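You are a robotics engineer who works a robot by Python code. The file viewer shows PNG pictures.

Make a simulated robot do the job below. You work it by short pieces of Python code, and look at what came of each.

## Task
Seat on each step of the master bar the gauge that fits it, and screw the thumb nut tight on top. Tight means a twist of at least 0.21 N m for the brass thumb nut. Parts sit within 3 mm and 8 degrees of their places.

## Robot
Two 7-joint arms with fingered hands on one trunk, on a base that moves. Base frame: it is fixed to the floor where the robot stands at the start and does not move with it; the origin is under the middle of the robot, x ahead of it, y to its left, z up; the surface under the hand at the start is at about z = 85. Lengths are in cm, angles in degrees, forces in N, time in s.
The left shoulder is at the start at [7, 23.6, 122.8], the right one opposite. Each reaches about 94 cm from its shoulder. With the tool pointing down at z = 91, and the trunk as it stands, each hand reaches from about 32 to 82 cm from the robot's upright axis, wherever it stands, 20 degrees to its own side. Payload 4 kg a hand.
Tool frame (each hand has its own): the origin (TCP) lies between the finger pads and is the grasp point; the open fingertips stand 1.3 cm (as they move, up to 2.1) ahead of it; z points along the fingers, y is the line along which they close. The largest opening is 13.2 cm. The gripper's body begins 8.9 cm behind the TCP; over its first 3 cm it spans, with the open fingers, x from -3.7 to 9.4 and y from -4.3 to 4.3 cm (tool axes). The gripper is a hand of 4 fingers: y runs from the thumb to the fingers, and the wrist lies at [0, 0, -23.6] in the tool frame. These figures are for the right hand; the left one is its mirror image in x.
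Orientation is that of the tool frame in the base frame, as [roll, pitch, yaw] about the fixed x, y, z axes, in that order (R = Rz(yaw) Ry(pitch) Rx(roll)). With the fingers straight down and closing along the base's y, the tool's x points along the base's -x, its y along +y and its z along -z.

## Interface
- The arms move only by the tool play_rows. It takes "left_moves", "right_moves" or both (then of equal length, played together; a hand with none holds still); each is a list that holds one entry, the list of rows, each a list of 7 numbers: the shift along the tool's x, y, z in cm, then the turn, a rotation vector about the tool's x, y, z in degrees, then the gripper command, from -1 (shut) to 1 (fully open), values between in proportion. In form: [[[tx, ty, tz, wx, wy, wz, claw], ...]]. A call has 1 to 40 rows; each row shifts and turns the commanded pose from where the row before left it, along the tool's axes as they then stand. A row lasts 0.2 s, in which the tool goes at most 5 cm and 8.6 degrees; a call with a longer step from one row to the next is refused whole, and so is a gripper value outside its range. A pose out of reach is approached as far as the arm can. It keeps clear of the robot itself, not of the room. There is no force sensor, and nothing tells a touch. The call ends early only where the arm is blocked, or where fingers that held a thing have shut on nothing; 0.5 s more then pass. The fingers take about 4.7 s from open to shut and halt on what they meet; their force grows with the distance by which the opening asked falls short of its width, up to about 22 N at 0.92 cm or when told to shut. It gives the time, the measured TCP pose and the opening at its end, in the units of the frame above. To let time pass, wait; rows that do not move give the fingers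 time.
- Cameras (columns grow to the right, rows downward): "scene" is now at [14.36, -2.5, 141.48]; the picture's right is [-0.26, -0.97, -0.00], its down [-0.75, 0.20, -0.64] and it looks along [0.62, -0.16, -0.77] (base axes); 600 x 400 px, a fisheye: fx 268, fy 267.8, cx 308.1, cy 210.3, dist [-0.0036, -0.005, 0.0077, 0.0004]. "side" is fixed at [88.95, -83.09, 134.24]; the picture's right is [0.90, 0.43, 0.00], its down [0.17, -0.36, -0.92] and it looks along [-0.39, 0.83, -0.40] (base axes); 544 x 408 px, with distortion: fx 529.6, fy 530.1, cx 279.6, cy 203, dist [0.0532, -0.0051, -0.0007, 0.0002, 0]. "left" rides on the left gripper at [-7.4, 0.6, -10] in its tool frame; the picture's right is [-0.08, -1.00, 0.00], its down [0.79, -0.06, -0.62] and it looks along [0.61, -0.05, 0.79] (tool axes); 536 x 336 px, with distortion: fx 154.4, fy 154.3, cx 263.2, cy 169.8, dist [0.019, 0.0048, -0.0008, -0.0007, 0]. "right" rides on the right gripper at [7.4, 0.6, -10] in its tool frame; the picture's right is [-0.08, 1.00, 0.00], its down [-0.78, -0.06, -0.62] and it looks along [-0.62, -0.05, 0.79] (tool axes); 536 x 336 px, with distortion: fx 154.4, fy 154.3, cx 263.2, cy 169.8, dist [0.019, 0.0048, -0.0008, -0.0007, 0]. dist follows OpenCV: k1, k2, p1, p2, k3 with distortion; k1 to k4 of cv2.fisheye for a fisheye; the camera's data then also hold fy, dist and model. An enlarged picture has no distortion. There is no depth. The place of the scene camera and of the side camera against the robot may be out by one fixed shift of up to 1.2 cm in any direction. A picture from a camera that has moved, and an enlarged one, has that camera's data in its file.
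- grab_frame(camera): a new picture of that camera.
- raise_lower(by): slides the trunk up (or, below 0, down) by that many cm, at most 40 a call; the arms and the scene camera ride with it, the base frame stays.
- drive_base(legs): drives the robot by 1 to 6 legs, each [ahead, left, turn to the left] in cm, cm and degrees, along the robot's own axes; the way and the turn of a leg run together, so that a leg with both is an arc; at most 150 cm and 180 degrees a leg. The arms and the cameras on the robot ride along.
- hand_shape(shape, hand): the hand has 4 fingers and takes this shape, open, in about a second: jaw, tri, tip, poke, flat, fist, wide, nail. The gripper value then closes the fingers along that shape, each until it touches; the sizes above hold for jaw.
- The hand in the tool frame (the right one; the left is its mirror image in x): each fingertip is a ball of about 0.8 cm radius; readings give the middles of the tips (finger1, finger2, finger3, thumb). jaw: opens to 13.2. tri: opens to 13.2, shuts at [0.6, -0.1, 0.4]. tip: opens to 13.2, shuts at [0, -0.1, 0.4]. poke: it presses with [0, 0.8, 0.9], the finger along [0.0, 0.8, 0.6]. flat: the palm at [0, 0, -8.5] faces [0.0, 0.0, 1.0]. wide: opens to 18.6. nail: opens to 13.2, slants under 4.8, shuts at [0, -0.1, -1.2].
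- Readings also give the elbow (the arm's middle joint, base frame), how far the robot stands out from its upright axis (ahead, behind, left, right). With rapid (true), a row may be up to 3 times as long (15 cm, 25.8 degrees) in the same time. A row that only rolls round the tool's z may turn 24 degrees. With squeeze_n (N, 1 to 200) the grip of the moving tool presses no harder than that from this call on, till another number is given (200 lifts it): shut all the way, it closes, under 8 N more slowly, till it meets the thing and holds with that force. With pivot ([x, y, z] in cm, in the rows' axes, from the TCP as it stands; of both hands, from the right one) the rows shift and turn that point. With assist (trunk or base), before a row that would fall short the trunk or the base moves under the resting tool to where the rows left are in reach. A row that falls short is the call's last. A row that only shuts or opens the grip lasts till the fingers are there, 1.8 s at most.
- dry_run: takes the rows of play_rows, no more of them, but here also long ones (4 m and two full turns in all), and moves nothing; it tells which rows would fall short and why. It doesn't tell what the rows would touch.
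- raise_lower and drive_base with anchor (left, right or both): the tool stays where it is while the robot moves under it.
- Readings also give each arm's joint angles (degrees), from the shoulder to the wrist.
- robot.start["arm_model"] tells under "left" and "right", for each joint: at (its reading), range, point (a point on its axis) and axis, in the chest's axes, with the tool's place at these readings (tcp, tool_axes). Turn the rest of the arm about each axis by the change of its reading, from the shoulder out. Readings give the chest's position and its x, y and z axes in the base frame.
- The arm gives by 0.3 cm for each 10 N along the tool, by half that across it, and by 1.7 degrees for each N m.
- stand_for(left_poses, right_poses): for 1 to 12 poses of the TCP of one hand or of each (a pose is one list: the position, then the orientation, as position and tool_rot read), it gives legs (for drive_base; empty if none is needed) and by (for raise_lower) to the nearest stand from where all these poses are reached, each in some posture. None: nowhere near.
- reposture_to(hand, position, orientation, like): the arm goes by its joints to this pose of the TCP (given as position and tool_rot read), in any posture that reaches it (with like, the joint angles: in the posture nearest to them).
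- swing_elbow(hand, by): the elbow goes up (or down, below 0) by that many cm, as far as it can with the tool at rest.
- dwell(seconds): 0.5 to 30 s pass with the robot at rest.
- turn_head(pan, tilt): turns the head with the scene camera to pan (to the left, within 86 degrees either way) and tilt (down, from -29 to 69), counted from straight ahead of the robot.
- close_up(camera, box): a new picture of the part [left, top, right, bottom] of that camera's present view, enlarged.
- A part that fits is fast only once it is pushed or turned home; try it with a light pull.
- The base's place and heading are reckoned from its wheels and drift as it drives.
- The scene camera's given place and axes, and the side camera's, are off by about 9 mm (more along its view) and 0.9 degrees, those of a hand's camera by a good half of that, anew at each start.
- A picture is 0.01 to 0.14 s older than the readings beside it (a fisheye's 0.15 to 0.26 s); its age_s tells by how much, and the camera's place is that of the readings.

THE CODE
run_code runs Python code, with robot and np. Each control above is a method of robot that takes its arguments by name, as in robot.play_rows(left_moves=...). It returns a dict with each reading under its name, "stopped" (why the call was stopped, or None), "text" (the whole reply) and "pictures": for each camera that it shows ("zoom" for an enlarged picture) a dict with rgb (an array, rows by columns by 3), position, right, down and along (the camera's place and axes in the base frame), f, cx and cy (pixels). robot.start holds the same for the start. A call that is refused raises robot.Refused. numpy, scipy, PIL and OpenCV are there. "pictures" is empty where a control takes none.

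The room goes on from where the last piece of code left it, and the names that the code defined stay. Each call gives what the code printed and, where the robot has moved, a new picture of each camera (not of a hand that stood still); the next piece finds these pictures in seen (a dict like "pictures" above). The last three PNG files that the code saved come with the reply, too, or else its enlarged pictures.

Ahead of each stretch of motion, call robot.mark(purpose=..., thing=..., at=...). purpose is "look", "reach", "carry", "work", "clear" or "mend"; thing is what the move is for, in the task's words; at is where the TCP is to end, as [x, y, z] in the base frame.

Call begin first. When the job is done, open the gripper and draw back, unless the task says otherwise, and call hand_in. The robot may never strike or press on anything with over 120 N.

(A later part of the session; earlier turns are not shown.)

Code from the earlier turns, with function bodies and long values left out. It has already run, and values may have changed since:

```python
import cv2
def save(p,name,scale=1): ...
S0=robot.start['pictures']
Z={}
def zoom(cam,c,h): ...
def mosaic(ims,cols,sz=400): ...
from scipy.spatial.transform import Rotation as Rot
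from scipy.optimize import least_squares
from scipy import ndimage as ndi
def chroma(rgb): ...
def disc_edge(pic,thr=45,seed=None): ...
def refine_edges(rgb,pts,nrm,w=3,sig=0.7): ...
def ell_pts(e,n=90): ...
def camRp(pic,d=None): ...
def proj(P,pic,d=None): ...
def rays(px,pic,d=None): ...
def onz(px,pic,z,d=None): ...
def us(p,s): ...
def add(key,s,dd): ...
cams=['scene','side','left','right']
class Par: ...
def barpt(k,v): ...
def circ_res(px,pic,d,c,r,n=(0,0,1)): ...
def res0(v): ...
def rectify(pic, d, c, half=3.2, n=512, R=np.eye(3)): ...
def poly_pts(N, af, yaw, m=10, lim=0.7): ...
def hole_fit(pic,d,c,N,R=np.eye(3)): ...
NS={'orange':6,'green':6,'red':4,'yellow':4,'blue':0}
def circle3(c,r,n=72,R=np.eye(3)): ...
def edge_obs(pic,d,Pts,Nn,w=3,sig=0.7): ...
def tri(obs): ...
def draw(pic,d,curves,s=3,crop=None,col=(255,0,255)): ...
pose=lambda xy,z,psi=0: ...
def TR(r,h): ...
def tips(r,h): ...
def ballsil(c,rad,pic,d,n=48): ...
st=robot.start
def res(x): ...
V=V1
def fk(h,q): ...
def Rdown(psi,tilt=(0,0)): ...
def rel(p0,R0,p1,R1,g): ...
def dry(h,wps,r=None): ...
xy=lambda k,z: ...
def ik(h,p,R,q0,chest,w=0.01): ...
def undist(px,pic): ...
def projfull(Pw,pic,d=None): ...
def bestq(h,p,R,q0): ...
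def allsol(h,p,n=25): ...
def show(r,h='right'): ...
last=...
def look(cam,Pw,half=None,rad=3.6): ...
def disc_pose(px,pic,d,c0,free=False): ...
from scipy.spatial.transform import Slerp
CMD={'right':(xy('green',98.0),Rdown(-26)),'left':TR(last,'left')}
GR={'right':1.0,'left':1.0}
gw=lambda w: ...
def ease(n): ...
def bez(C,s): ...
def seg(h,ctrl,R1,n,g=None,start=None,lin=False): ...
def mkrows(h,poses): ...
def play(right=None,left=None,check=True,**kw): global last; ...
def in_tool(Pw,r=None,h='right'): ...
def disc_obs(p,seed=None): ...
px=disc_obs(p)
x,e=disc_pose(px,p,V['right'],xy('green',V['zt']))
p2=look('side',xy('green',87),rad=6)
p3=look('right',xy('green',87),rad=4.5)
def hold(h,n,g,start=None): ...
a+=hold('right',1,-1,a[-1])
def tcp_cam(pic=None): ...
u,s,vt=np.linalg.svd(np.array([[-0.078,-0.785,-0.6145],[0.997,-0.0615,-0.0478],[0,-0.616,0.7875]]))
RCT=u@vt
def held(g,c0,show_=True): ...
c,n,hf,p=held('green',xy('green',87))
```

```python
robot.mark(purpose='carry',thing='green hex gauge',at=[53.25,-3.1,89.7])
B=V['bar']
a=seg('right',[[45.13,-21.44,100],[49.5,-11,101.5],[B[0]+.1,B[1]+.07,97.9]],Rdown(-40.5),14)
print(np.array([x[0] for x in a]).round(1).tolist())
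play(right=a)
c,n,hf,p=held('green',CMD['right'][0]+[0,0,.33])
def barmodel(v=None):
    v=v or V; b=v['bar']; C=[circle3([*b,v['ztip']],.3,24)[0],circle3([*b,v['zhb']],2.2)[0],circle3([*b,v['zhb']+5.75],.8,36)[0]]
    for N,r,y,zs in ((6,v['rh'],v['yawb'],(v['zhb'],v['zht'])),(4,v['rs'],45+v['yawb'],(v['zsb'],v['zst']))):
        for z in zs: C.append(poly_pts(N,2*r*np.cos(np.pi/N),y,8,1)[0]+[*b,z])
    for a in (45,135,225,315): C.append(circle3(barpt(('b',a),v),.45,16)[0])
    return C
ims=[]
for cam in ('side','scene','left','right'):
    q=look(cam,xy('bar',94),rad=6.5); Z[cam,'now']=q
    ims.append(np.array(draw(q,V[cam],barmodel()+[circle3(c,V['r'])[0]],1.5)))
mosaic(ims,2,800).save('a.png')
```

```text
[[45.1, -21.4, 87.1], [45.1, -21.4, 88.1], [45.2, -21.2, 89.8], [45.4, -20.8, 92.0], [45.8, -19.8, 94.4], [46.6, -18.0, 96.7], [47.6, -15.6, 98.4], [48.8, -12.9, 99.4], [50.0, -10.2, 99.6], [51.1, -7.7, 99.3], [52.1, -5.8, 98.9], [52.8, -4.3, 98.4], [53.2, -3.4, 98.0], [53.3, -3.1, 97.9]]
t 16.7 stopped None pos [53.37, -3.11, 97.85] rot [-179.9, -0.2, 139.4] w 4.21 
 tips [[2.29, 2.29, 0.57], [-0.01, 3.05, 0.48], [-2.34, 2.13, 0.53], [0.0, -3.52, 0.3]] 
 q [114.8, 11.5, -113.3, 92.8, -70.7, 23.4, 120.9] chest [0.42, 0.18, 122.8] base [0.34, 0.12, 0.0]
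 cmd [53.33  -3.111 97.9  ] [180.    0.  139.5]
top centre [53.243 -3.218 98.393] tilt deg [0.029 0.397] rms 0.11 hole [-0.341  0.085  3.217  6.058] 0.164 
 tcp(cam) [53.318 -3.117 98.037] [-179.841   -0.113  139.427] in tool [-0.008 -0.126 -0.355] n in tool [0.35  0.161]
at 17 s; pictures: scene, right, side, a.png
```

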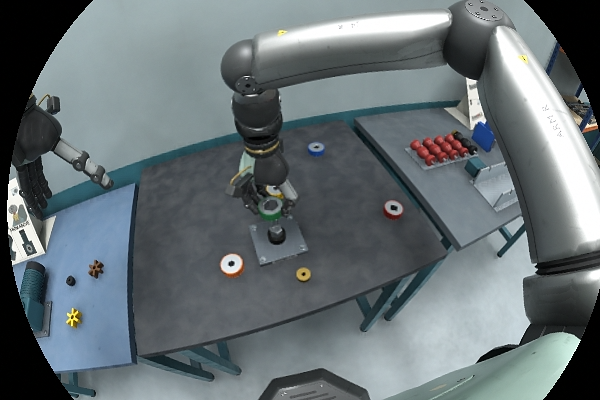

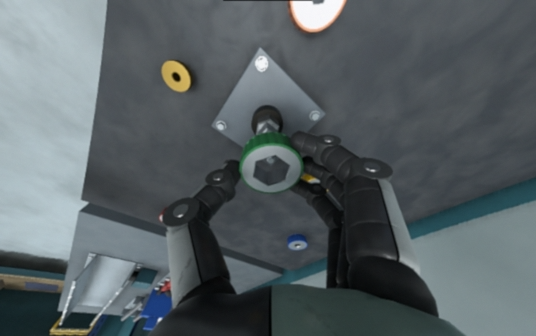

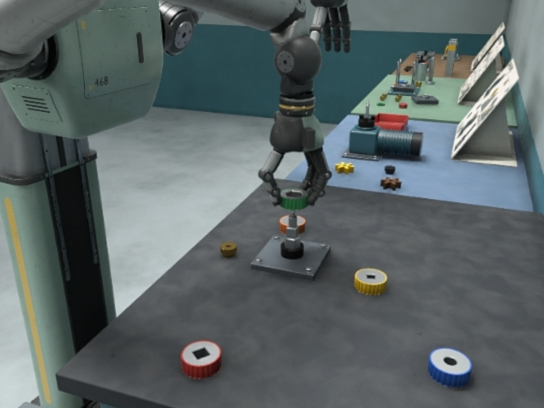

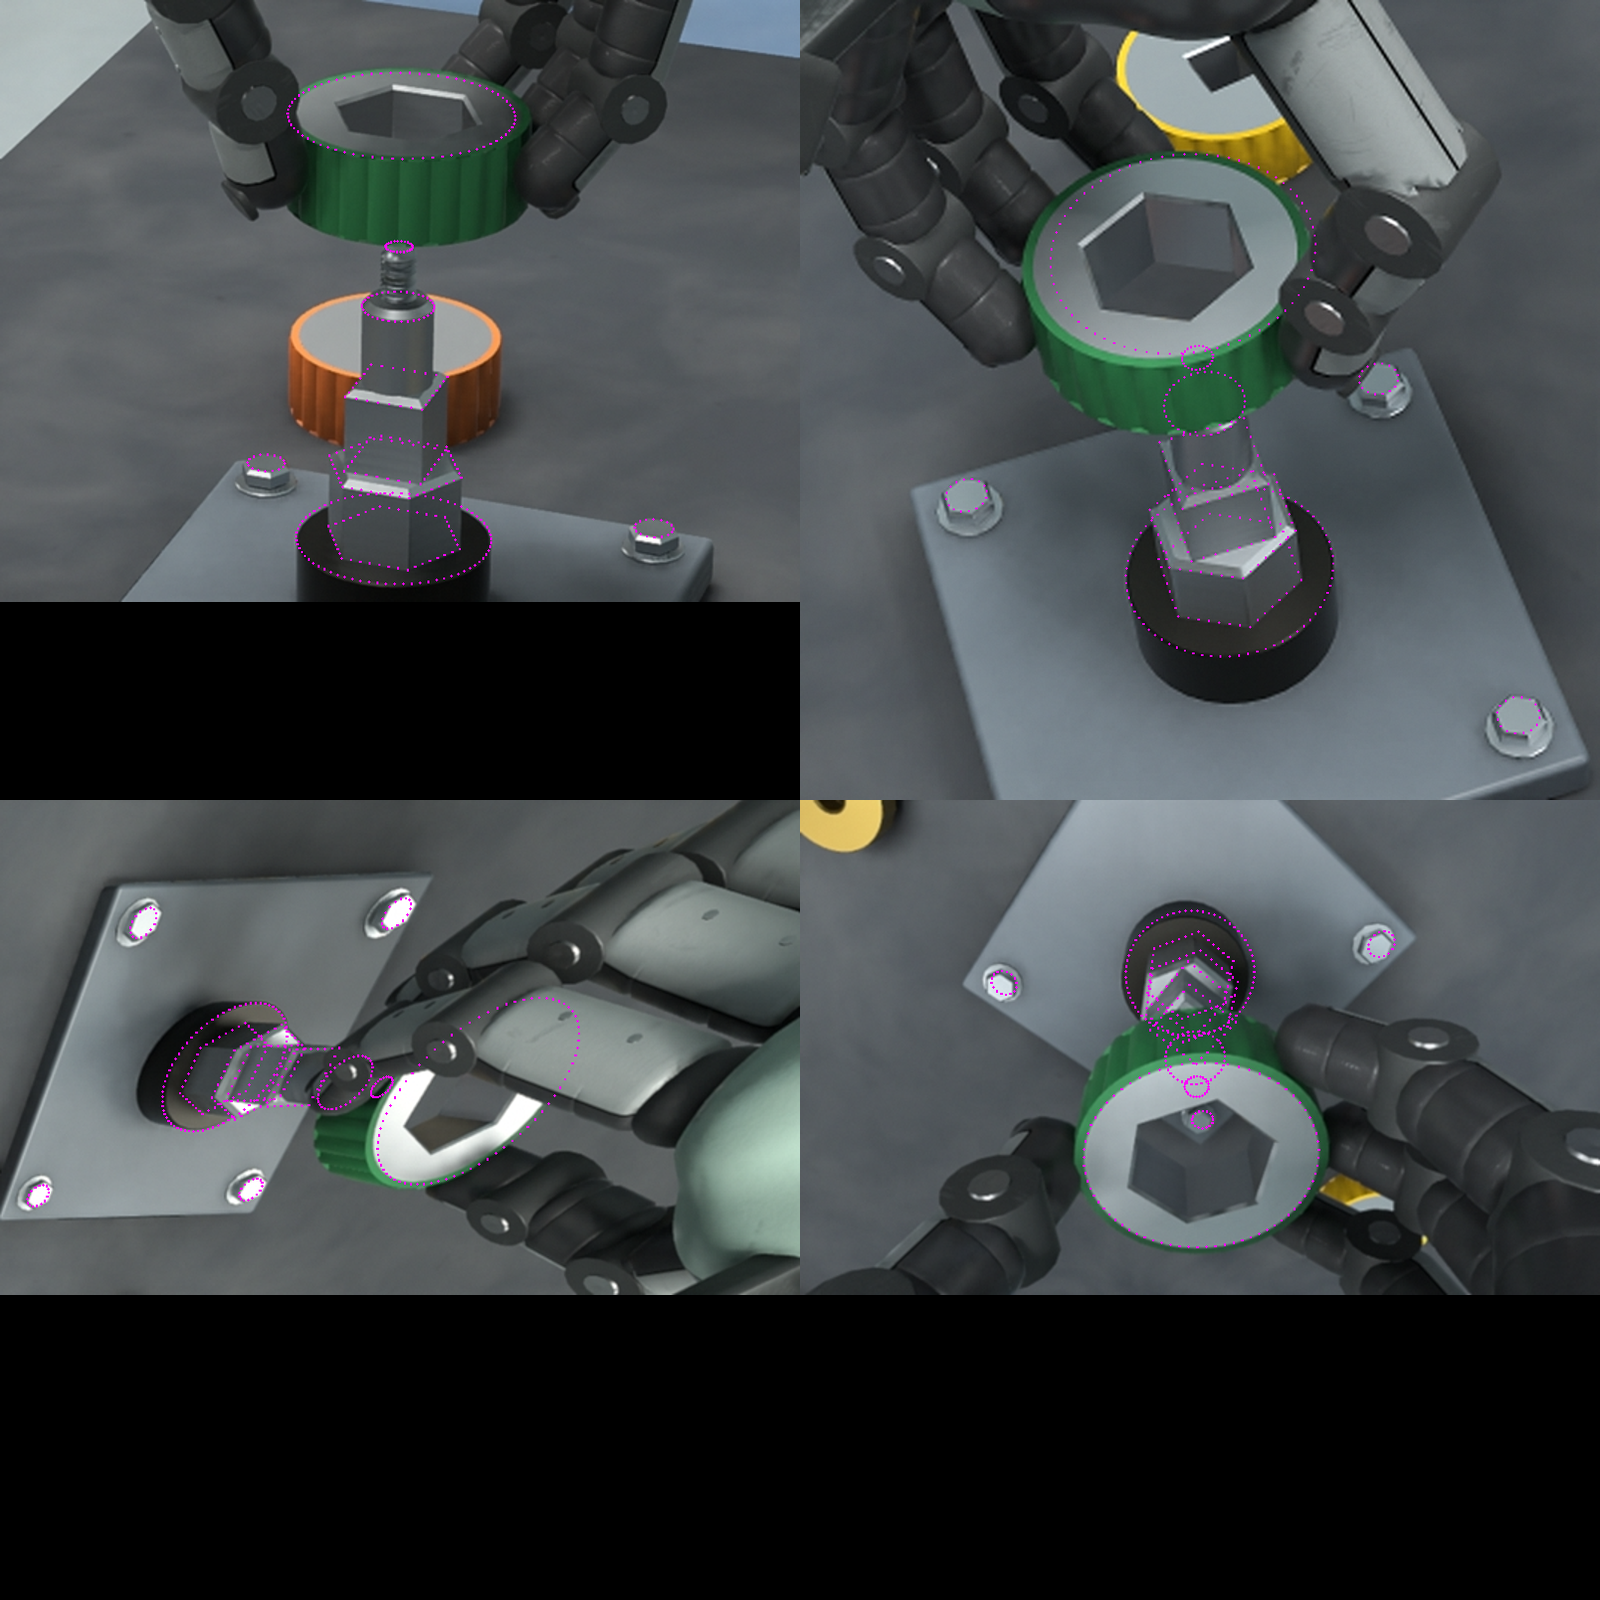

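```python
def chroma_edges(pic,d,c,n,r,w,sign=1,m=90,gmin=3):
    Rn=Rot.align_vectors([n],[[0,0,1]])[0].as_matrix()
    Pts,Nn=circle3(c,r,m,Rn); a=proj(Pts,pic,d)
    t=proj(Pts+0.01*np.cross(n,Nn),pic,d)-a; t/=np.linalg.norm(t,axis=1)[:,None]; nn=np.c_[t[:,1],-t[:,0]]
    o=proj(Pts+0.01*Nn,pic,d)-a; nn*=np.sign((o*nn).sum(1))[:,None]
    img=ndi.gaussian_filter(chroma(pic['rgb']),0.7); ts=np.arange(-w,w+.01,.25)
    Pp=a[:,None]+ts[None,:,None]*nn[:,None]; v=ndi.map_coordinates(img,[Pp[...,1],Pp[...,0]],order=3,mode='nearest')
    g=sign*np.gradient(v,axis=1)*4; i=g.argmax(1); ok=(i>0)&(i<len(ts)-1)&(g.max(1)>gmin)
    q=a+ts[i][:,None]*nn
    q2,_,ok2=refine_edges(pic['rgb'],q,nn,w=1.5); ok&=ok2
    return q2[ok]
def nrm(x): v=np.r_[x,1.]; return v/np.linalg.norm(v)
def track(pics,c0,r=None,sign=1,free=True,ws=(16,10,5,3,2)):
    r=r or V['r']; x=np.r_[c0,0,0].astype(float)
    for w in ws:
        obs=[(chroma_edges(p,d,x[:3],nrm(x[3:]),r,w,sign),p,d) for p,d in pics]
        f=lambda x:np.concatenate([circ_res(q,p,d,x[:3],r,nrm(x[3:])) for q,p,d in obs if len(q)]+[x[3:]/(0.1 if free else 1e-4)])
        s=least_squares(f,x,loss='cauchy',f_scale=max(.4,w/6)); x=s.x
    return x[:3],np.degrees(x[3:]),[(len(q),round(float(np.median(np.abs(circ_res(q,p,d,x[:3],r,nrm(x[3:]))))),2)) for q,p,d in obs if len(q)]
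DC={k:V[k].copy() for k in cams}
def recal(cam,gs=('orange','yellow'),sig=(.1,.1,.1,.1,.1,.1)):
    obs=[]
    for g in gs:
        p=look(cam,xy(g,V['zt']))
        q=chroma_edges(p,DC[cam],xy(g,V['zt']),np.array([0,0,1.]),V['r'],5); obs.append((q,p,g))
    f=lambda d:np.concatenate([circ_res(q,p,d,xy(g,V['zt']),V['r']) for q,p,g in obs if len(q)]+[(d-V[cam])/sig*.5])
    s=least_squares(f,DC[cam],loss='soft_l1',f_scale=.4); DC[cam]=s.x; print(cam,'recal',s.x-V[cam],[len(o[0]) for o in obs],np.median(np.abs(s.fun)).round(2))
recal('scene',('orange','red','blue')); recal('side',('yellow','red','blue'))
print(track([(Z[k,'now'],DC[k]) for k in ('side','scene')],c+[0,.25,0]))
print(track([(Z[k,'now'],V[k]) for k in ('side','scene')],c+[0,.25,0]))
def hole_yaw(pic,d,c,n,N,af,y0):
    Rn=Rot.align_vectors([n],[[0,0,1]])[0].as_matrix(); out=[]
    Pp,Nn=poly_pts(N,af,y0,14,.75)
    q,g,ok,nn=edge_obs(pic,d,Pp@Rn.T+c,Nn@Rn.T,w=3)
    p0,v=rays(q,pic,d); Q=(p0+v*(((c-p0)@n)/(v@n))[:,None]-c)@Rn
    for i in range(N):
        s=slice(i*14,i*14+14); k=ok[s]
        if k.sum()<10: continue
        nn_=Nn[s][0]; t=np.array([-nn_[1],nn_[0],0]); A=np.polyfit(Q[s][k]@t,Q[s][k]@nn_,1); e=np.std(np.polyval(A,Q[s][k]@t)-Q[s][k]@nn_)
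        out.append((round(y0-np.degrees(A[0]),1),round(2*A[1],2),round(e,3)))
    return np.array(out)
print(hole_yaw(p,V['right'],c,n,6,2.95,6.5))
```

```text
scene recal [ 0.037  0.004 -0.01   0.003 -0.027  0.004] [90, 90, 90] 0.14
side recal [ 0.025 -0.008  0.005 -0.009 -0.018 -0.01 ] [90, 90, 90] 0.11
(array([53.276, -2.888, 98.325]), array([0.122, 0.254]), [(81, 0.48), (84, 0.22)])
(array([53.276, -2.88 , 98.328]), array([0.152, 0.259]), [(81, 0.48), (84, 0.22)])
[[6.2   2.92  0.018]
 [5.8   2.93  0.002]
 [5.7   2.94  0.005]
 [5.9   2.94  0.002]
 [5.7   2.93  0.002]
 [5.7   2.93  0.002]]
at 17 s; pictures: 099_zoom.png, 101_zoom.png, 103_zoom.png
```

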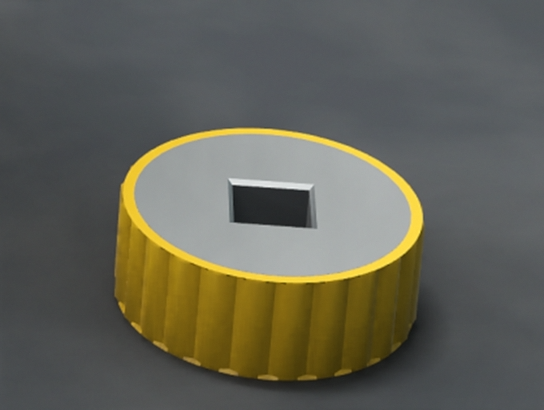

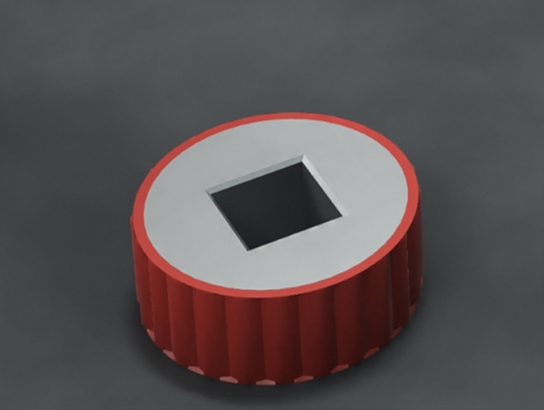

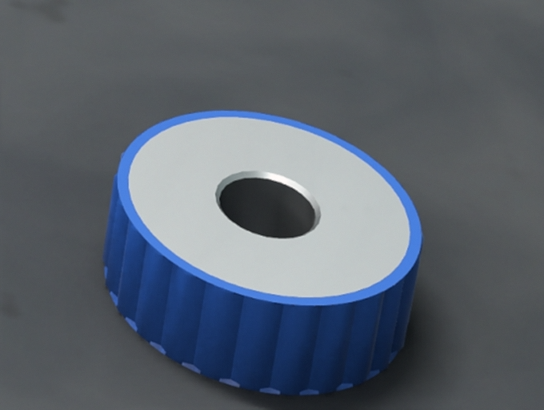

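```python
def measure(c0,fn='a.png',r=None,sign=1,cs=('side','scene'),rad=5):
    ps=[(look(k,c0-[0,0,1.5],rad=rad),DC[k]) for k in cs]
    c,t,e=track(ps,c0,r,sign); n=nrm(np.radians(t))
    print('top',c,'tilt',t,e,'| top-bar',c[:2]-V['bar'],'bottom-bar',(c-2*n)[:2]-V['bar'])
    Rn=Rot.align_vectors([n],[[0,0,1]])[0].as_matrix()
    mosaic([np.array(draw(p,d,[circle3(c,r or V['r'],48,Rn)[0],circle3([*V['bar'],V['ztip']],.3,12)[0]],1.5)) for p,d in ps],2,800).save(fn)
    return c,t
p0=CMD['right'][0]; p1=p0+[-.045,-.29,-3.93]
play(right=seg('right',[p0+[-.045,-.29,-1],p1],Rdown(-40.3),6))
c,t=measure(xy('bar',94.4))
```

```text
t 18.3 stopped None pos [53.35, -3.36, 94.06] rot [-179.9, -0.1, 139.4] w 4.21 
 tips [[2.29, 2.29, 0.57], [-0.01, 3.05, 0.48], [-2.34, 2.13, 0.53], [0.0, -3.52, 0.3]] 
 q [111.7, 11.4, -115.8, 93.2, -67.5, 20.0, 121.6] chest [0.49, 0.13, 122.67] base [0.34, 0.12, 0.0]
 cmd [53.285 -3.401 93.97 ] [180.    0.  139.7]
top [53.213 -3.301 94.387] tilt [0.158 0.286] [(79, 0.52), (86, 0.19)] | top-bar [-0.017 -0.12 ] bottom-bar [-0.023 -0.13 ]
at 18 s; pictures: scene, right, side, a.png
```

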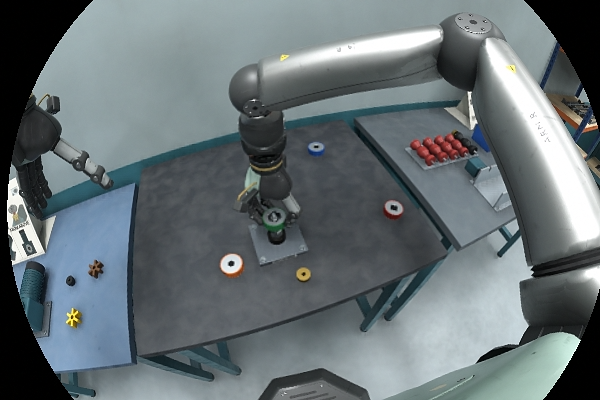

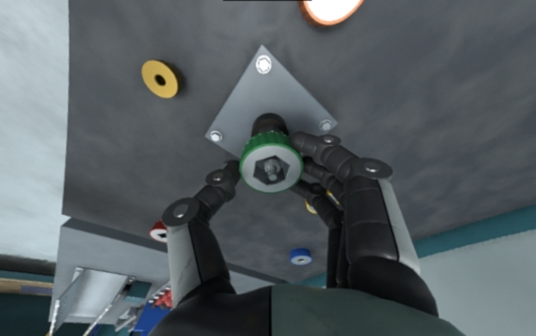

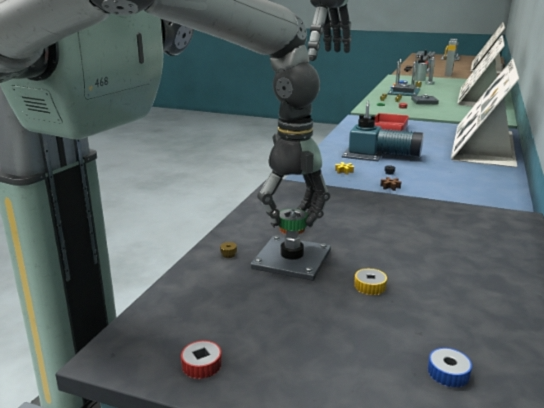

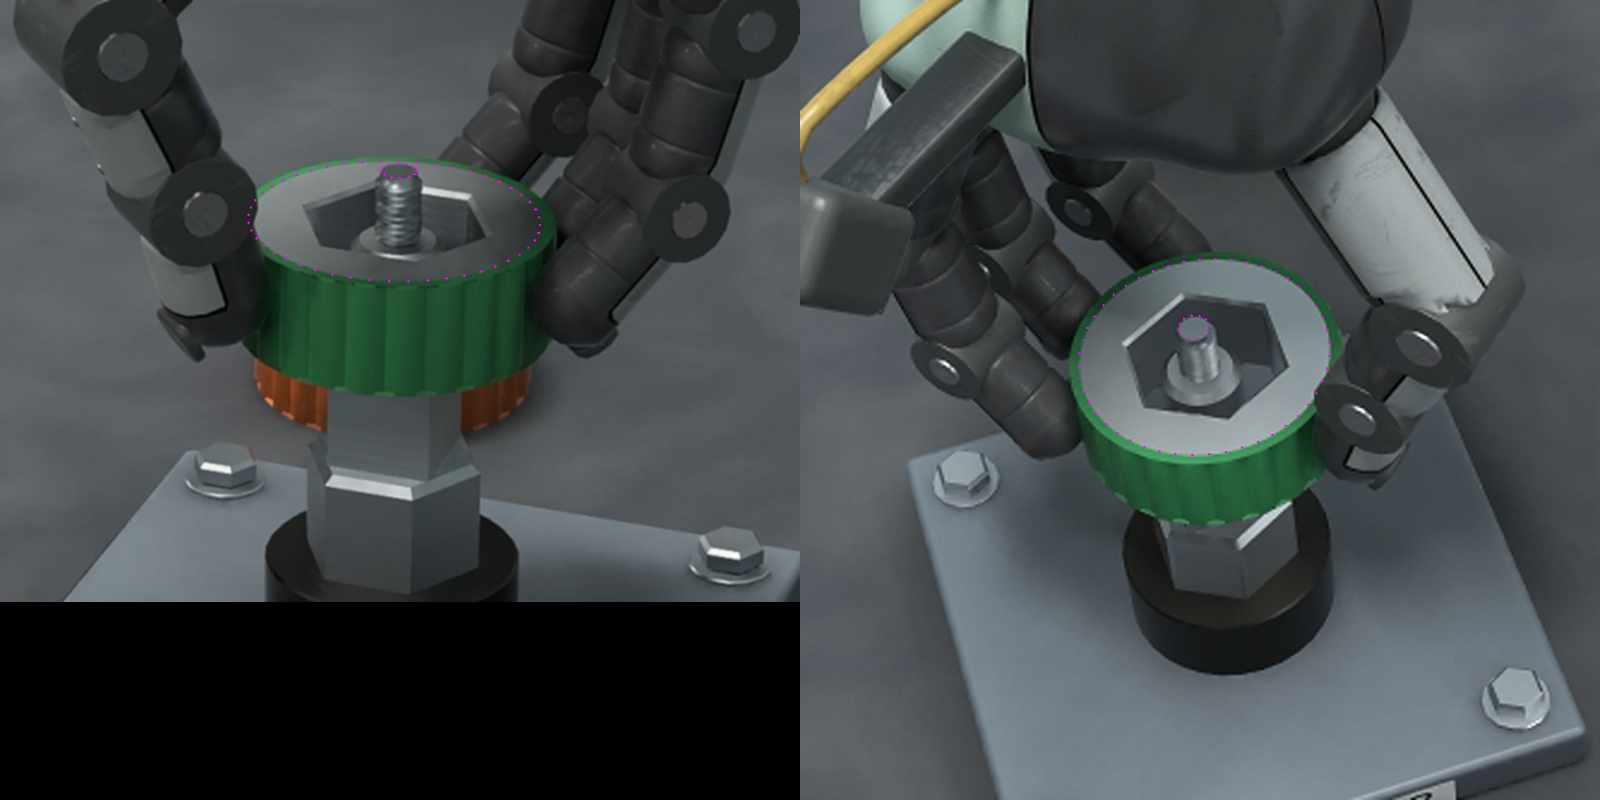

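```python
p0=CMD['right'][0]; d=np.array([.02,.11,0])
play(right=seg('right',[p0+d+[0,0,-.3],p0+d+[0,0,-2.15]],None,5))
c,t=measure(xy('bar',92.25))
```

```text
t 19.6 stopped None pos [53.25, -3.38, 91.81] rot [-179.9, -0.1, 139.4] w 4.21 
 tips [[2.29, 2.29, 0.57], [-0.01, 3.05, 0.48], [-2.34, 2.13, 0.53], [0.0, -3.52, 0.3]] 
 q [109.2, 10.9, -116.6, 92.5, -66.4, 17.9, 121.5] chest [0.5, 0.11, 122.67] base [0.34, 0.12, 0.0]
 cmd [53.305 -3.291 91.82 ] [180.    0.  139.7]
top [53.281 -3.217 92.237] tilt [-0.063  0.   ] [(67, 0.47), (82, 0.22)] | top-bar [ 0.051 -0.036] bottom-bar [ 0.053 -0.036]
at 20 s; pictures: scene, right, side, a.png
```

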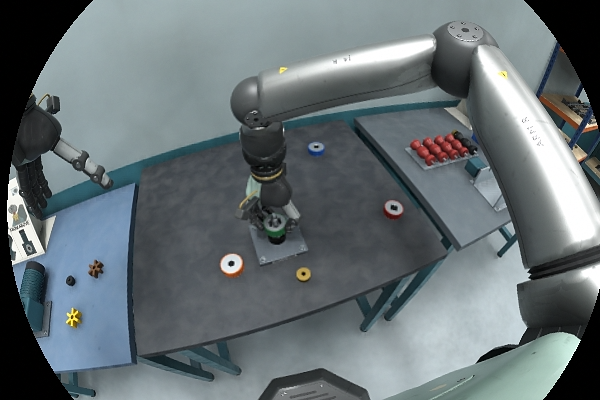

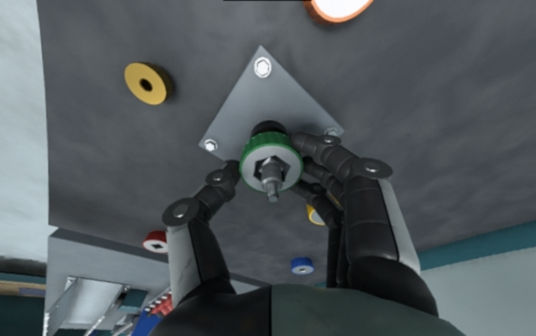

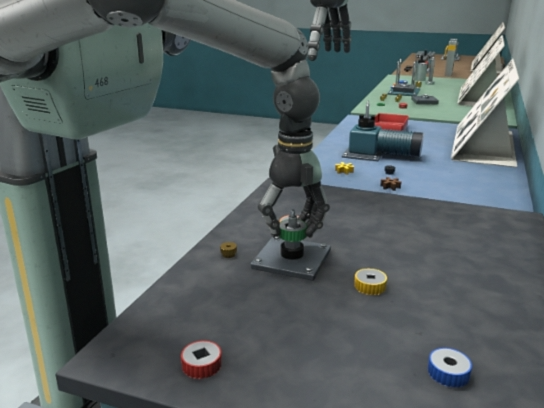

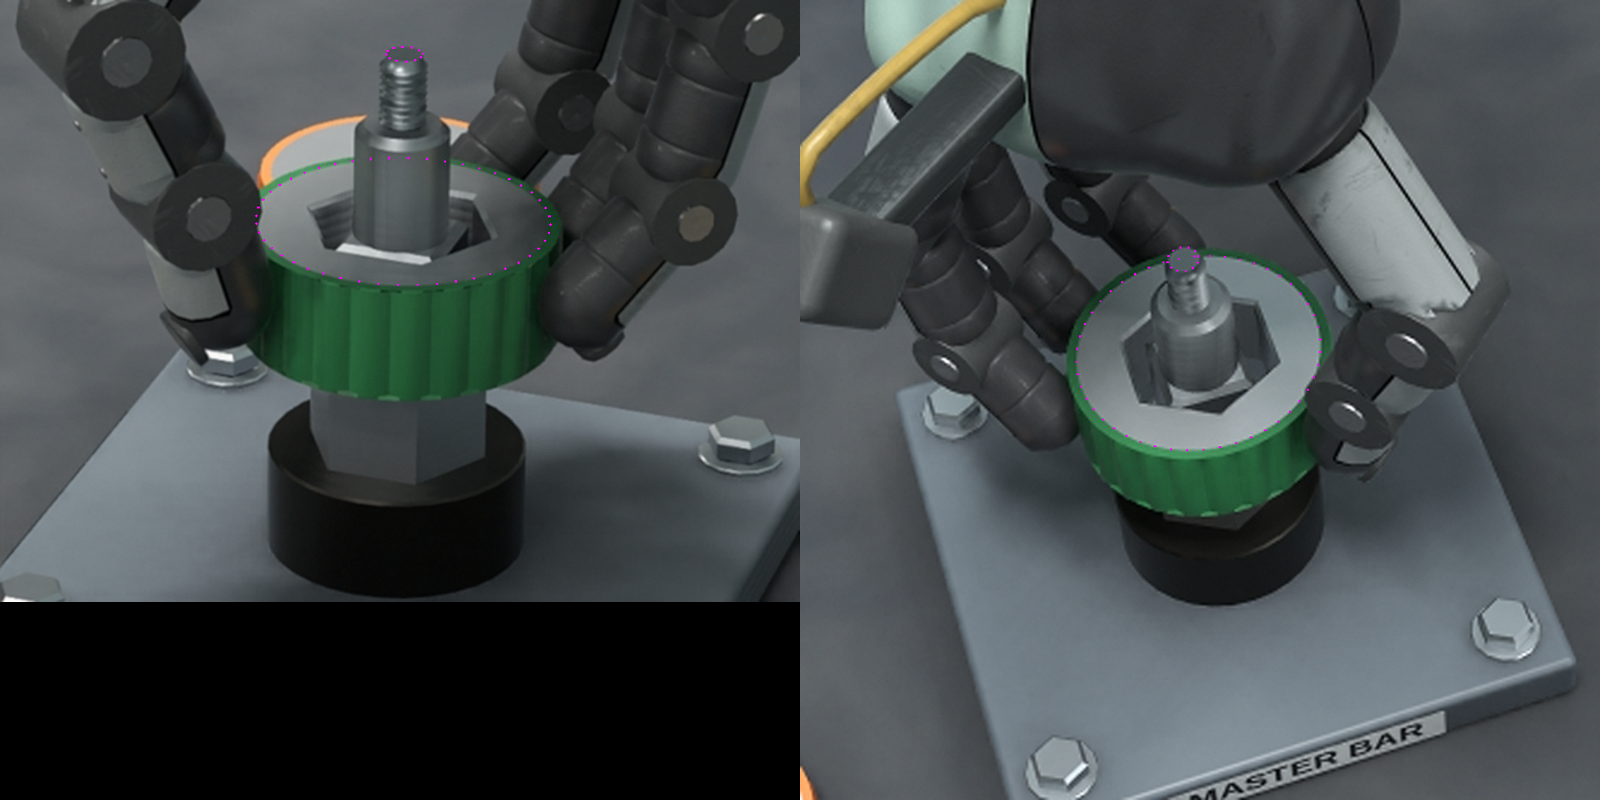

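```python
p0=CMD['right'][0]; d=np.array([-.045,.035,0])
play(right=seg('right',[p0+d+[0,0,-.2],p0+d+[0,0,-2.25]],None,7))
c,t=measure(xy('bar',90.1))
```

```text
t 21.2 stopped None pos [53.28, -3.24, 89.58] rot [-179.9, -0.1, 139.4] w 4.21 
 tips [[2.29, 2.29, 0.57], [-0.01, 3.05, 0.48], [-2.34, 2.13, 0.53], [0.0, -3.52, 0.3]] 
 q [106.9, 10.6, -117.3, 91.9, -65.3, 15.8, 121.4] chest [0.5, 0.11, 122.68] base [0.34, 0.12, 0.0]
 cmd [53.26  -3.256 89.57 ] [180.    0.  139.7]
top [53.238 -3.21  90.076] tilt [0.044 0.045] [(67, 0.25), (77, 0.23)] | top-bar [ 0.008 -0.029] bottom-bar [ 0.006 -0.031]
at 21 s; pictures: scene, right, side, a.png
```

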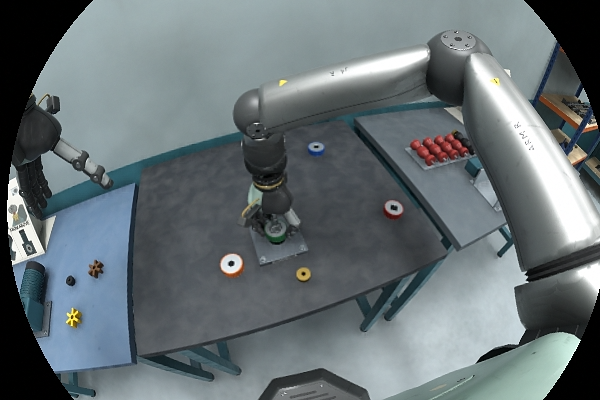

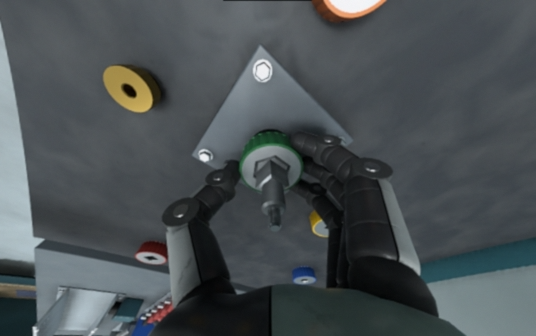

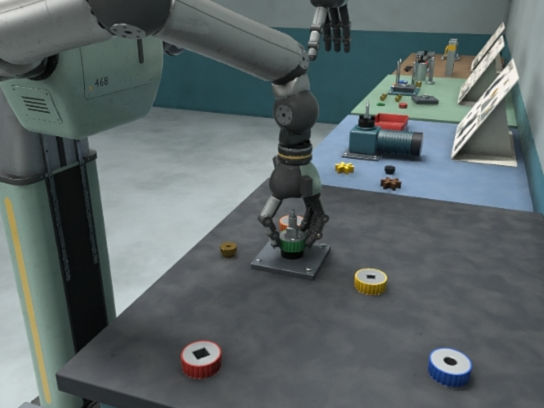

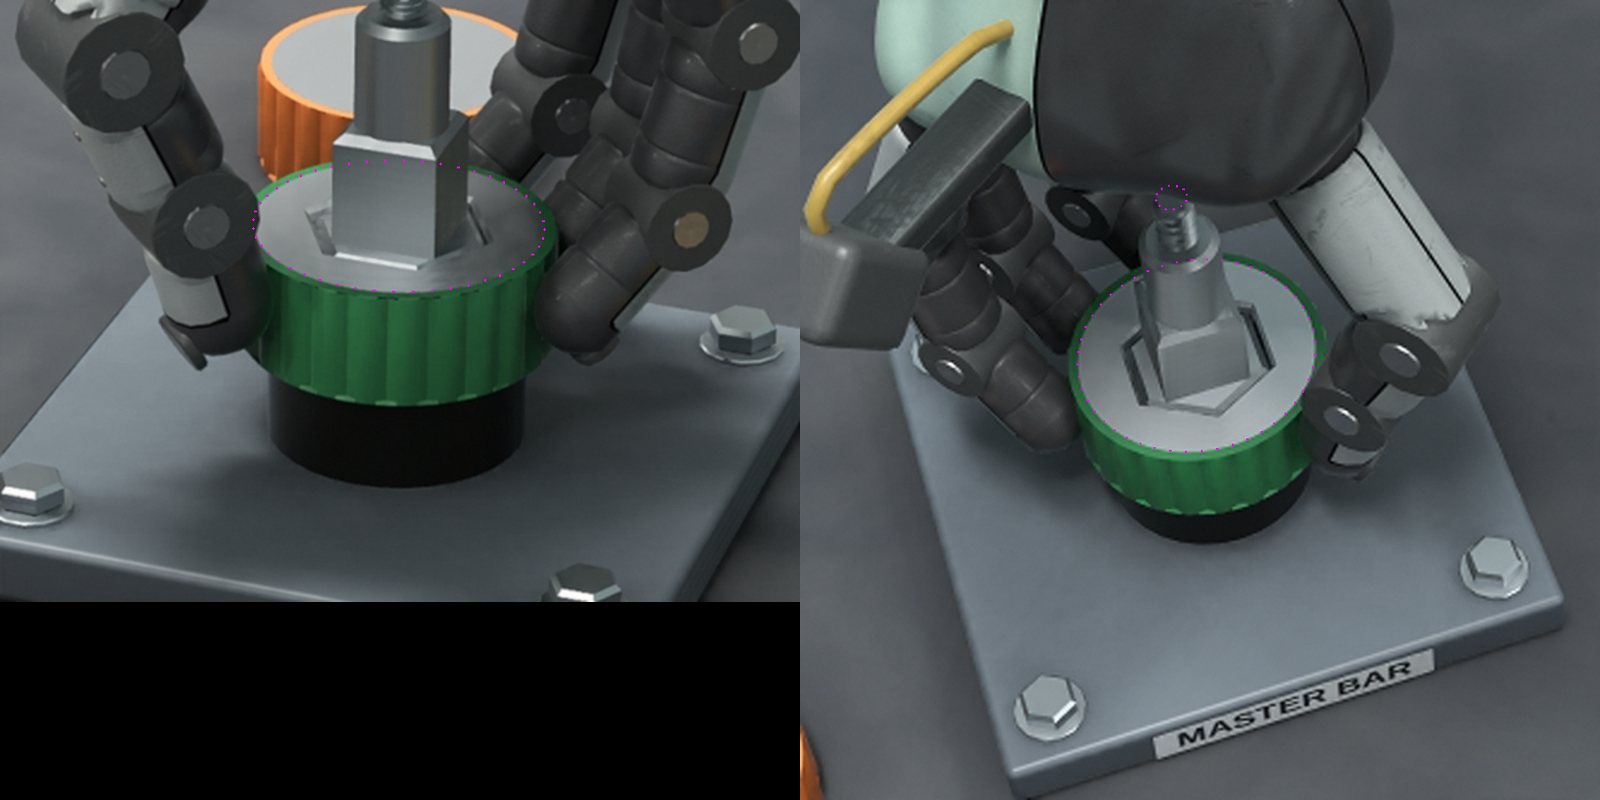

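```python
def path(h,pts,R1,n,g=None,start=None,rad=3.0,rot_span=(0,1)):
    # polyline with rounded corners, eased
    p0,R0=(start or CMD[h])[:2]; g0=start[2] if start else GR[h]
    W=[np.array(p0,float)]+[np.array(p,float) for p in pts]; Q=[W[0]]
    rads=np.broadcast_to(rad,(max(1,len(W)-2),))
    for i in range(1,len(W)-1):
        a=W[i-1]-W[i]; b=W[i+1]-W[i]; la,lb=np.linalg.norm(a),np.linalg.norm(b)
        A=W[i]+a/la*min(rads[i-1],la*(.9 if i==1 else .5)); Bq=W[i]+b/lb*min(rads[i-1],lb*(.9 if i==len(W)-2 else .5))
        Q+=[bez([A,W[i],Bq],s) for s in np.linspace(0,1,20)]
    Q=np.array(Q+[W[-1]]); L=np.r_[0,np.cumsum(np.linalg.norm(np.diff(Q,axis=0),axis=1)+1e-9)]
    sl=Slerp([0,1],Rot.from_matrix([R0,R0 if R1 is None else R1]))
    return [(np.array([np.interp(s*L[-1],L,Q[:,k]) for k in range(3)]),sl(np.clip((s-rot_span[0])/(rot_span[1]-rot_span[0]),0,1)).as_matrix(),g0 if g is None else g) for s in ease(n)]
BARCMD=CMD['right'][0].copy()
robot.mark(purpose='clear',thing='green hex gauge',at=[*map(float,BARCMD)])
play(right=hold('right',1,gw(7.4)))
robot.mark(purpose='reach',thing='red square gauge',at=[*map(float,V['red']),86.7])
rp=V['red']+[.07,-.08]
a=path('right',[[*BARCMD[:2],100],[rp[0],rp[1],96],[*rp,87.7]],Rdown(10),20,rad=[3.5,6])
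print(np.array([x[0] for x in a]).round(1).tolist())
assert last['right_grip_width']>6.8
play(right=a)
c,n,hf,p=held('red',xy('red',V['zt']))
measure(xy('bar',90.1));
```

```text
t 22.8 stopped None pos [53.33, -3.32, 89.56] rot [-179.9, 0.0, 139.8] w 7.51 
 tips [[2.34, 4.48, 0.63], [-0.03, 4.5, 0.53], [-2.36, 4.51, 0.46], [0.13, -4.76, 0.38]] 
 q [106.9, 10.6, -117.4, 92.0, -65.2, 15.7, 120.9] chest [0.48, 0.12, 122.67] base [0.34, 0.12, 0.0]
 cmd [53.26  -3.256 89.57 ] [180.    0.  139.7]
[[53.3, -3.3, 89.9], [53.3, -3.3, 90.7], [53.3, -3.3, 92.2], [53.3, -3.3, 94.1], [53.3, -3.3, 96.5], [53.3, -4.2, 99.1], [53.4, -7.3, 99.5], [53.5, -10.7, 99.1], [53.6, -14.3, 98.6], [53.8, -18.0, 98.2], [53.9, -21.7, 97.7], [54.0, -25.3, 97.2], [54.2, -28.8, 96.8], [54.3, -31.9, 96.1], [54.3, -34.1, 94.4], [54.4, -35.1, 92.2], [54.4, -35.4, 90.3], [54.4, -35.4, 88.9], [54.4, -35.4, 88.0], [54.4, -35.4, 87.7]]
t 27.8 stopped None pos [54.44, -35.29, 87.79] rot [180.0, -0.1, -170.0] w 7.47 
 tips [[2.34, 4.48, 0.63], [-0.03, 4.5, 0.53], [-2.36, 4.51, 0.46], [0.01, -4.77, 0.32]] 
 q [109.2, 49.6, -126.1, 94.5, -67.8, 10.7, 33.2] chest [0.4, 0.0, 122.67] base [0.34, 0.12, 0.0]
 cmd [ 54.383 -35.378  87.7  ] [ 180.    0. -170.]
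top centre [ 54.256 -35.322  87.092] tilt deg [-0.049  0.023] rms 0.12 hole [-0.572 -0.119  2.762  8.679] 0.295 
 tcp(cam) [ 54.448 -35.327  87.78 ] [ 179.908   -0.074 -170.115] in tool [0.187 0.037 0.688] n in tool [0.118 0.123]
top [53.195 -3.18  90.047] tilt [ 0.019 -0.039] [(76, 0.01), (80, 0.24)] | top-bar [-0.035  0.001] bottom-bar [-0.035  0.002]
at 28 s; pictures: scene, right, side, a.png
```

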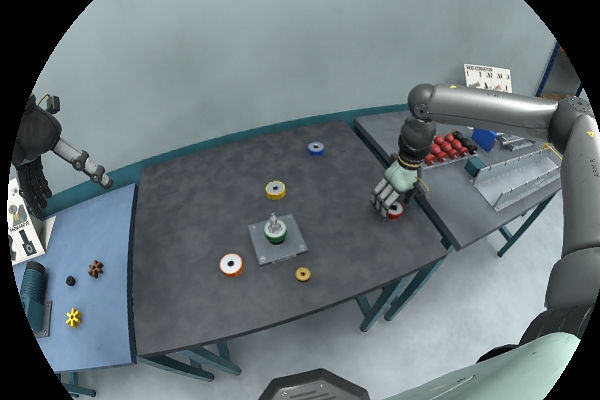

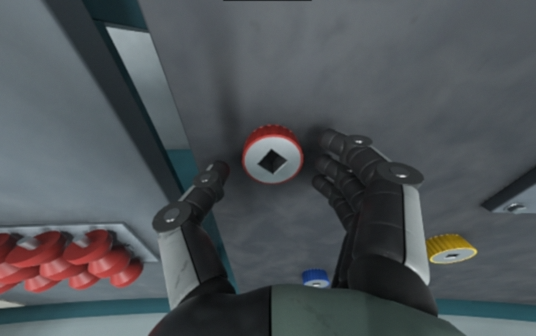

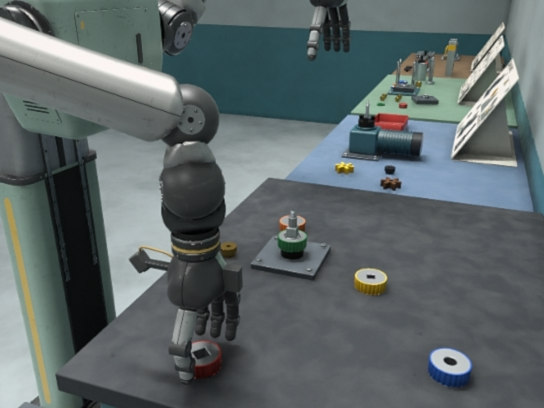

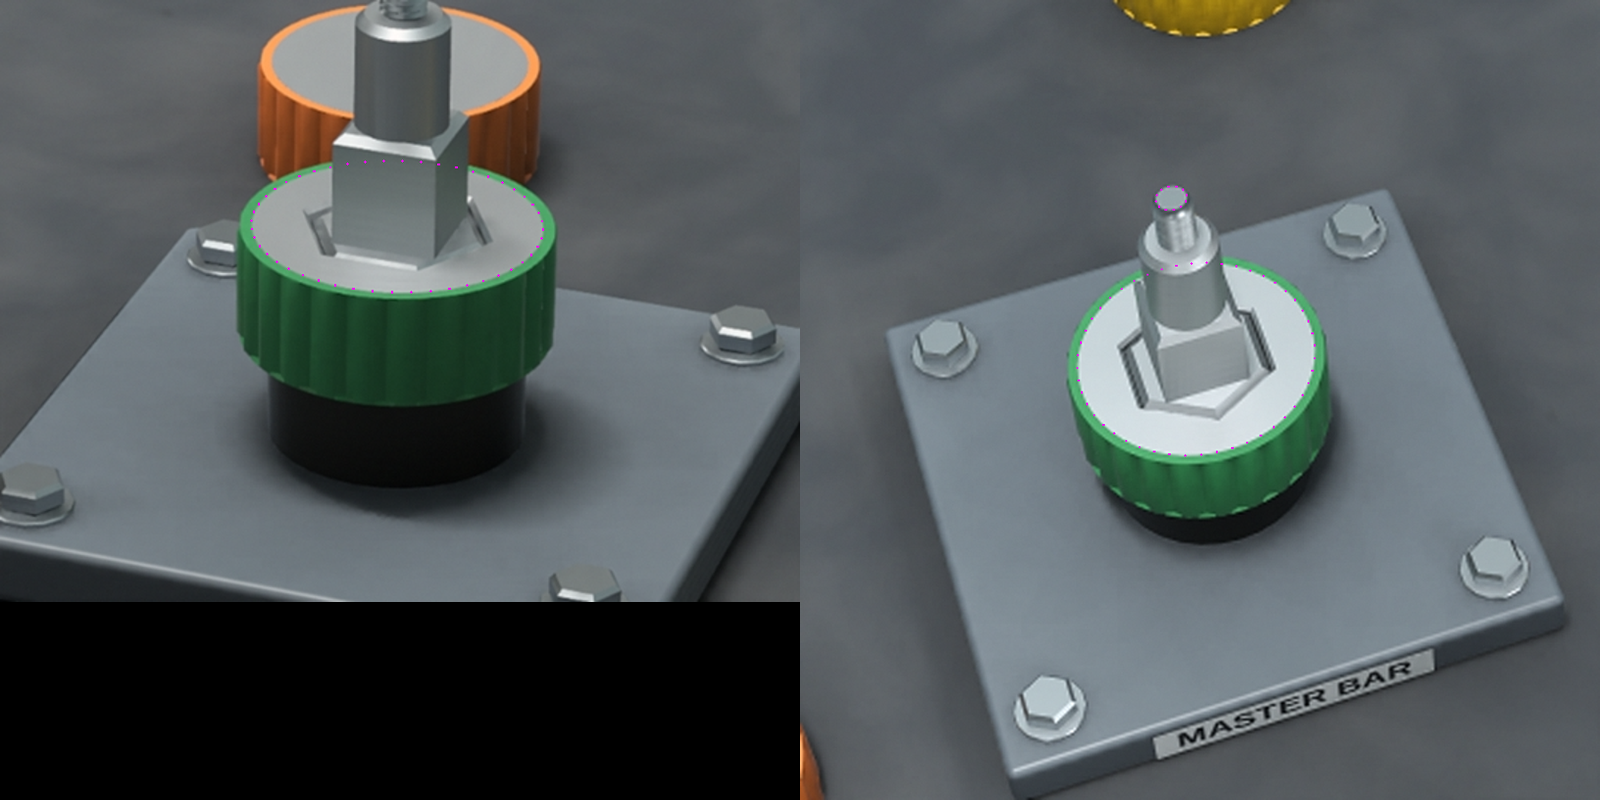

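```python
p0,R0=CMD['right']
a=seg('right',[p0+R0@[.18,.14,1.0]],None,3,gw(6.6))
a+=hold('right',1,-1,a[-1])
play(right=a,squeeze_n=15)
c,n,hf,p=held('red',xy('red',87.05))
print(hole_yaw(p,V['right'],c,n,4,2.05,12)); save(p,'a.png',2)
```

```text
t 31.0 stopped None pos [54.11, -35.23, 86.66] rot [179.9, -0.1, -170.0] w 4.32 
 tips [[2.27, 2.18, 0.47], [-0.11, 3.06, 0.56], [-2.25, 2.05, 0.47], [0.03, -3.51, 0.35]] 
 q [108.0, 49.7, -126.1, 94.6, -66.8, 9.8, 33.4] chest [0.42, 0.0, 122.67] base [0.34, 0.12, 0.0]
 cmd [ 54.181 -35.272  86.7  ] [ 180.    0. -170.]
top centre [ 54.25  -35.414  87.169] tilt deg [-0.026  0.017] rms 0.1 hole [-0.514 -0.129  2.669  9.431] 0.312 
 tcp(cam) [ 54.189 -35.283  86.773] [ 179.857   -0.119 -170.144] in tool [-0.037 -0.139 -0.396] n in tool [0.142 0.165]
[[12.5    2.04   0.002]
 [13.     2.02   0.002]
 [12.9    2.02   0.002]
 [13.     2.03   0.002]]
at 31 s; pictures: scene, right, side, a.png
```

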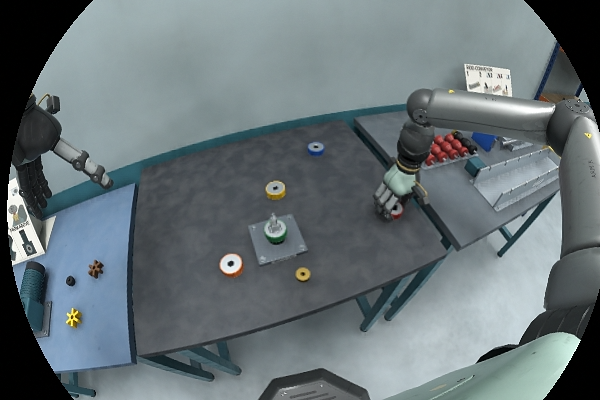

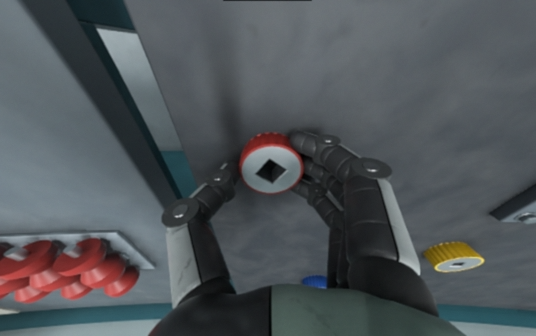

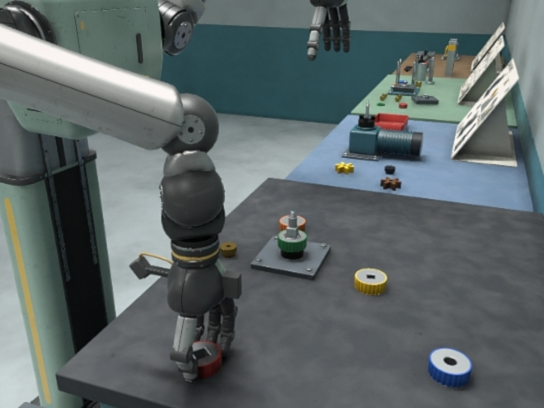

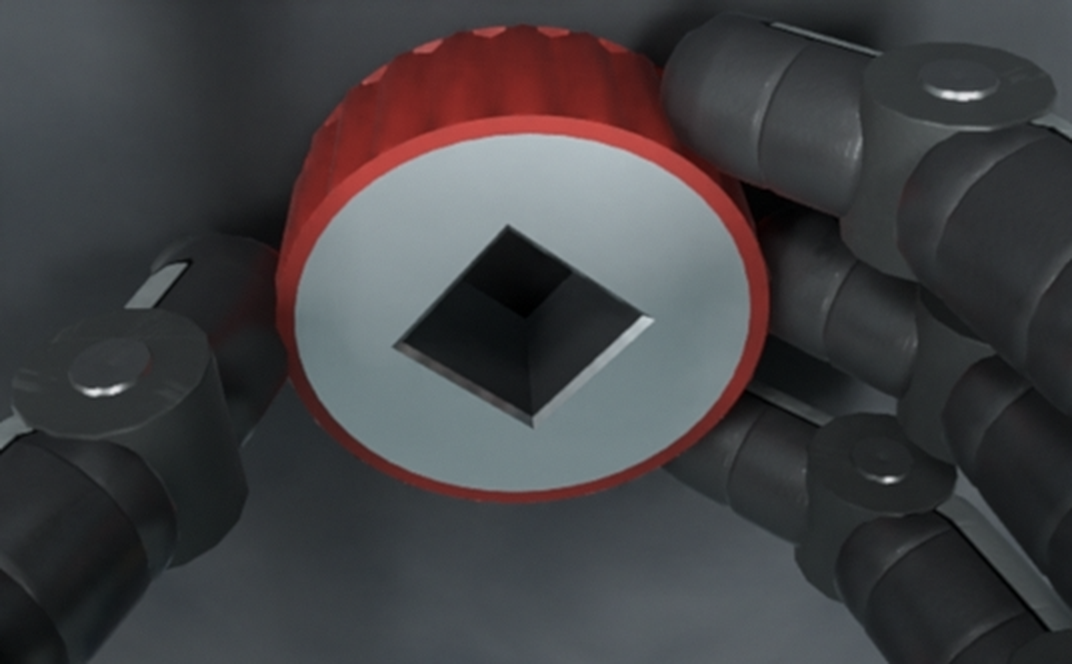

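```python
robot.mark(purpose='carry',thing='red square gauge',at=[53.25,-3.27,91.55])
p0=CMD['right'][0]; tgt=np.array([53.25,-3.29])
a=path('right',[[*p0[:2],95],[*tgt,100],[*tgt,96.1]],Rdown(-41.7),21,rad=[6,2.5],rot_span=(.05,.9))
print(np.array([x[0] for x in a]).round(1).tolist())
play(right=a)
c,t=measure(xy('bar',96.55))
c2,n,hf,p=held('red',c); print(hole_yaw(p,V['right'],c2,n,4,2.05,51))
```

```text
[[54.2, -35.3, 86.9], [54.2, -35.3, 87.6], [54.2, -35.3, 88.8], [54.2, -35.2, 90.3], [54.2, -34.7, 92.2], [54.1, -33.5, 94.1], [54.1, -31.3, 95.4], [54.0, -28.6, 96.0], [53.9, -25.7, 96.5], [53.8, -22.6, 97.0], [53.7, -19.5, 97.5], [53.6, -16.5, 97.9], [53.5, -13.6, 98.4], [53.5, -10.8, 98.8], [53.4, -8.3, 99.2], [53.3, -6.0, 99.6], [53.3, -4.1, 99.4], [53.3, -3.3, 98.2], [53.2, -3.3, 97.0], [53.2, -3.3, 96.3], [53.2, -3.3, 96.1]]
t 36.1 stopped None pos [53.28, -3.14, 96.06] rot [179.7, 0.0, 138.4] w 4.31 
 tips [[2.27, 2.18, 0.47], [-0.11, 3.06, 0.56], [-2.25, 2.05, 0.47], [0.03, -3.51, 0.35]] 
 q [114.8, 11.2, -116.3, 94.0, -67.0, 22.6, 123.4] chest [0.41, 0.11, 122.72] base [0.34, 0.12, 0.0]
 cmd [53.25 -3.29 96.1 ] [180.    0.  138.3]
top [53.244 -3.118 96.539] tilt [0.138 0.318] [(81, 0.58), (85, 0.17)] | top-bar [0.014 0.063] bottom-bar [0.01  0.052]
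top centre [53.135 -3.394 96.629] tilt deg [-0.089  0.328] rms 0.1 hole [-0.547  0.117  2.584 28.847] 0.249 
 tcp(cam) [53.198 -3.271 96.25 ] [179.751   0.02  138.41 ] in tool [-0.035 -0.133 -0.379] n in tool [0.265 0.436]
[[51.6    2.03   0.003]
 [51.5    2.03   0.002]
 [51.7    2.03   0.002]
 [51.5    2.04   0.002]]
at 36 s; pictures: scene, right, side, a.png
```

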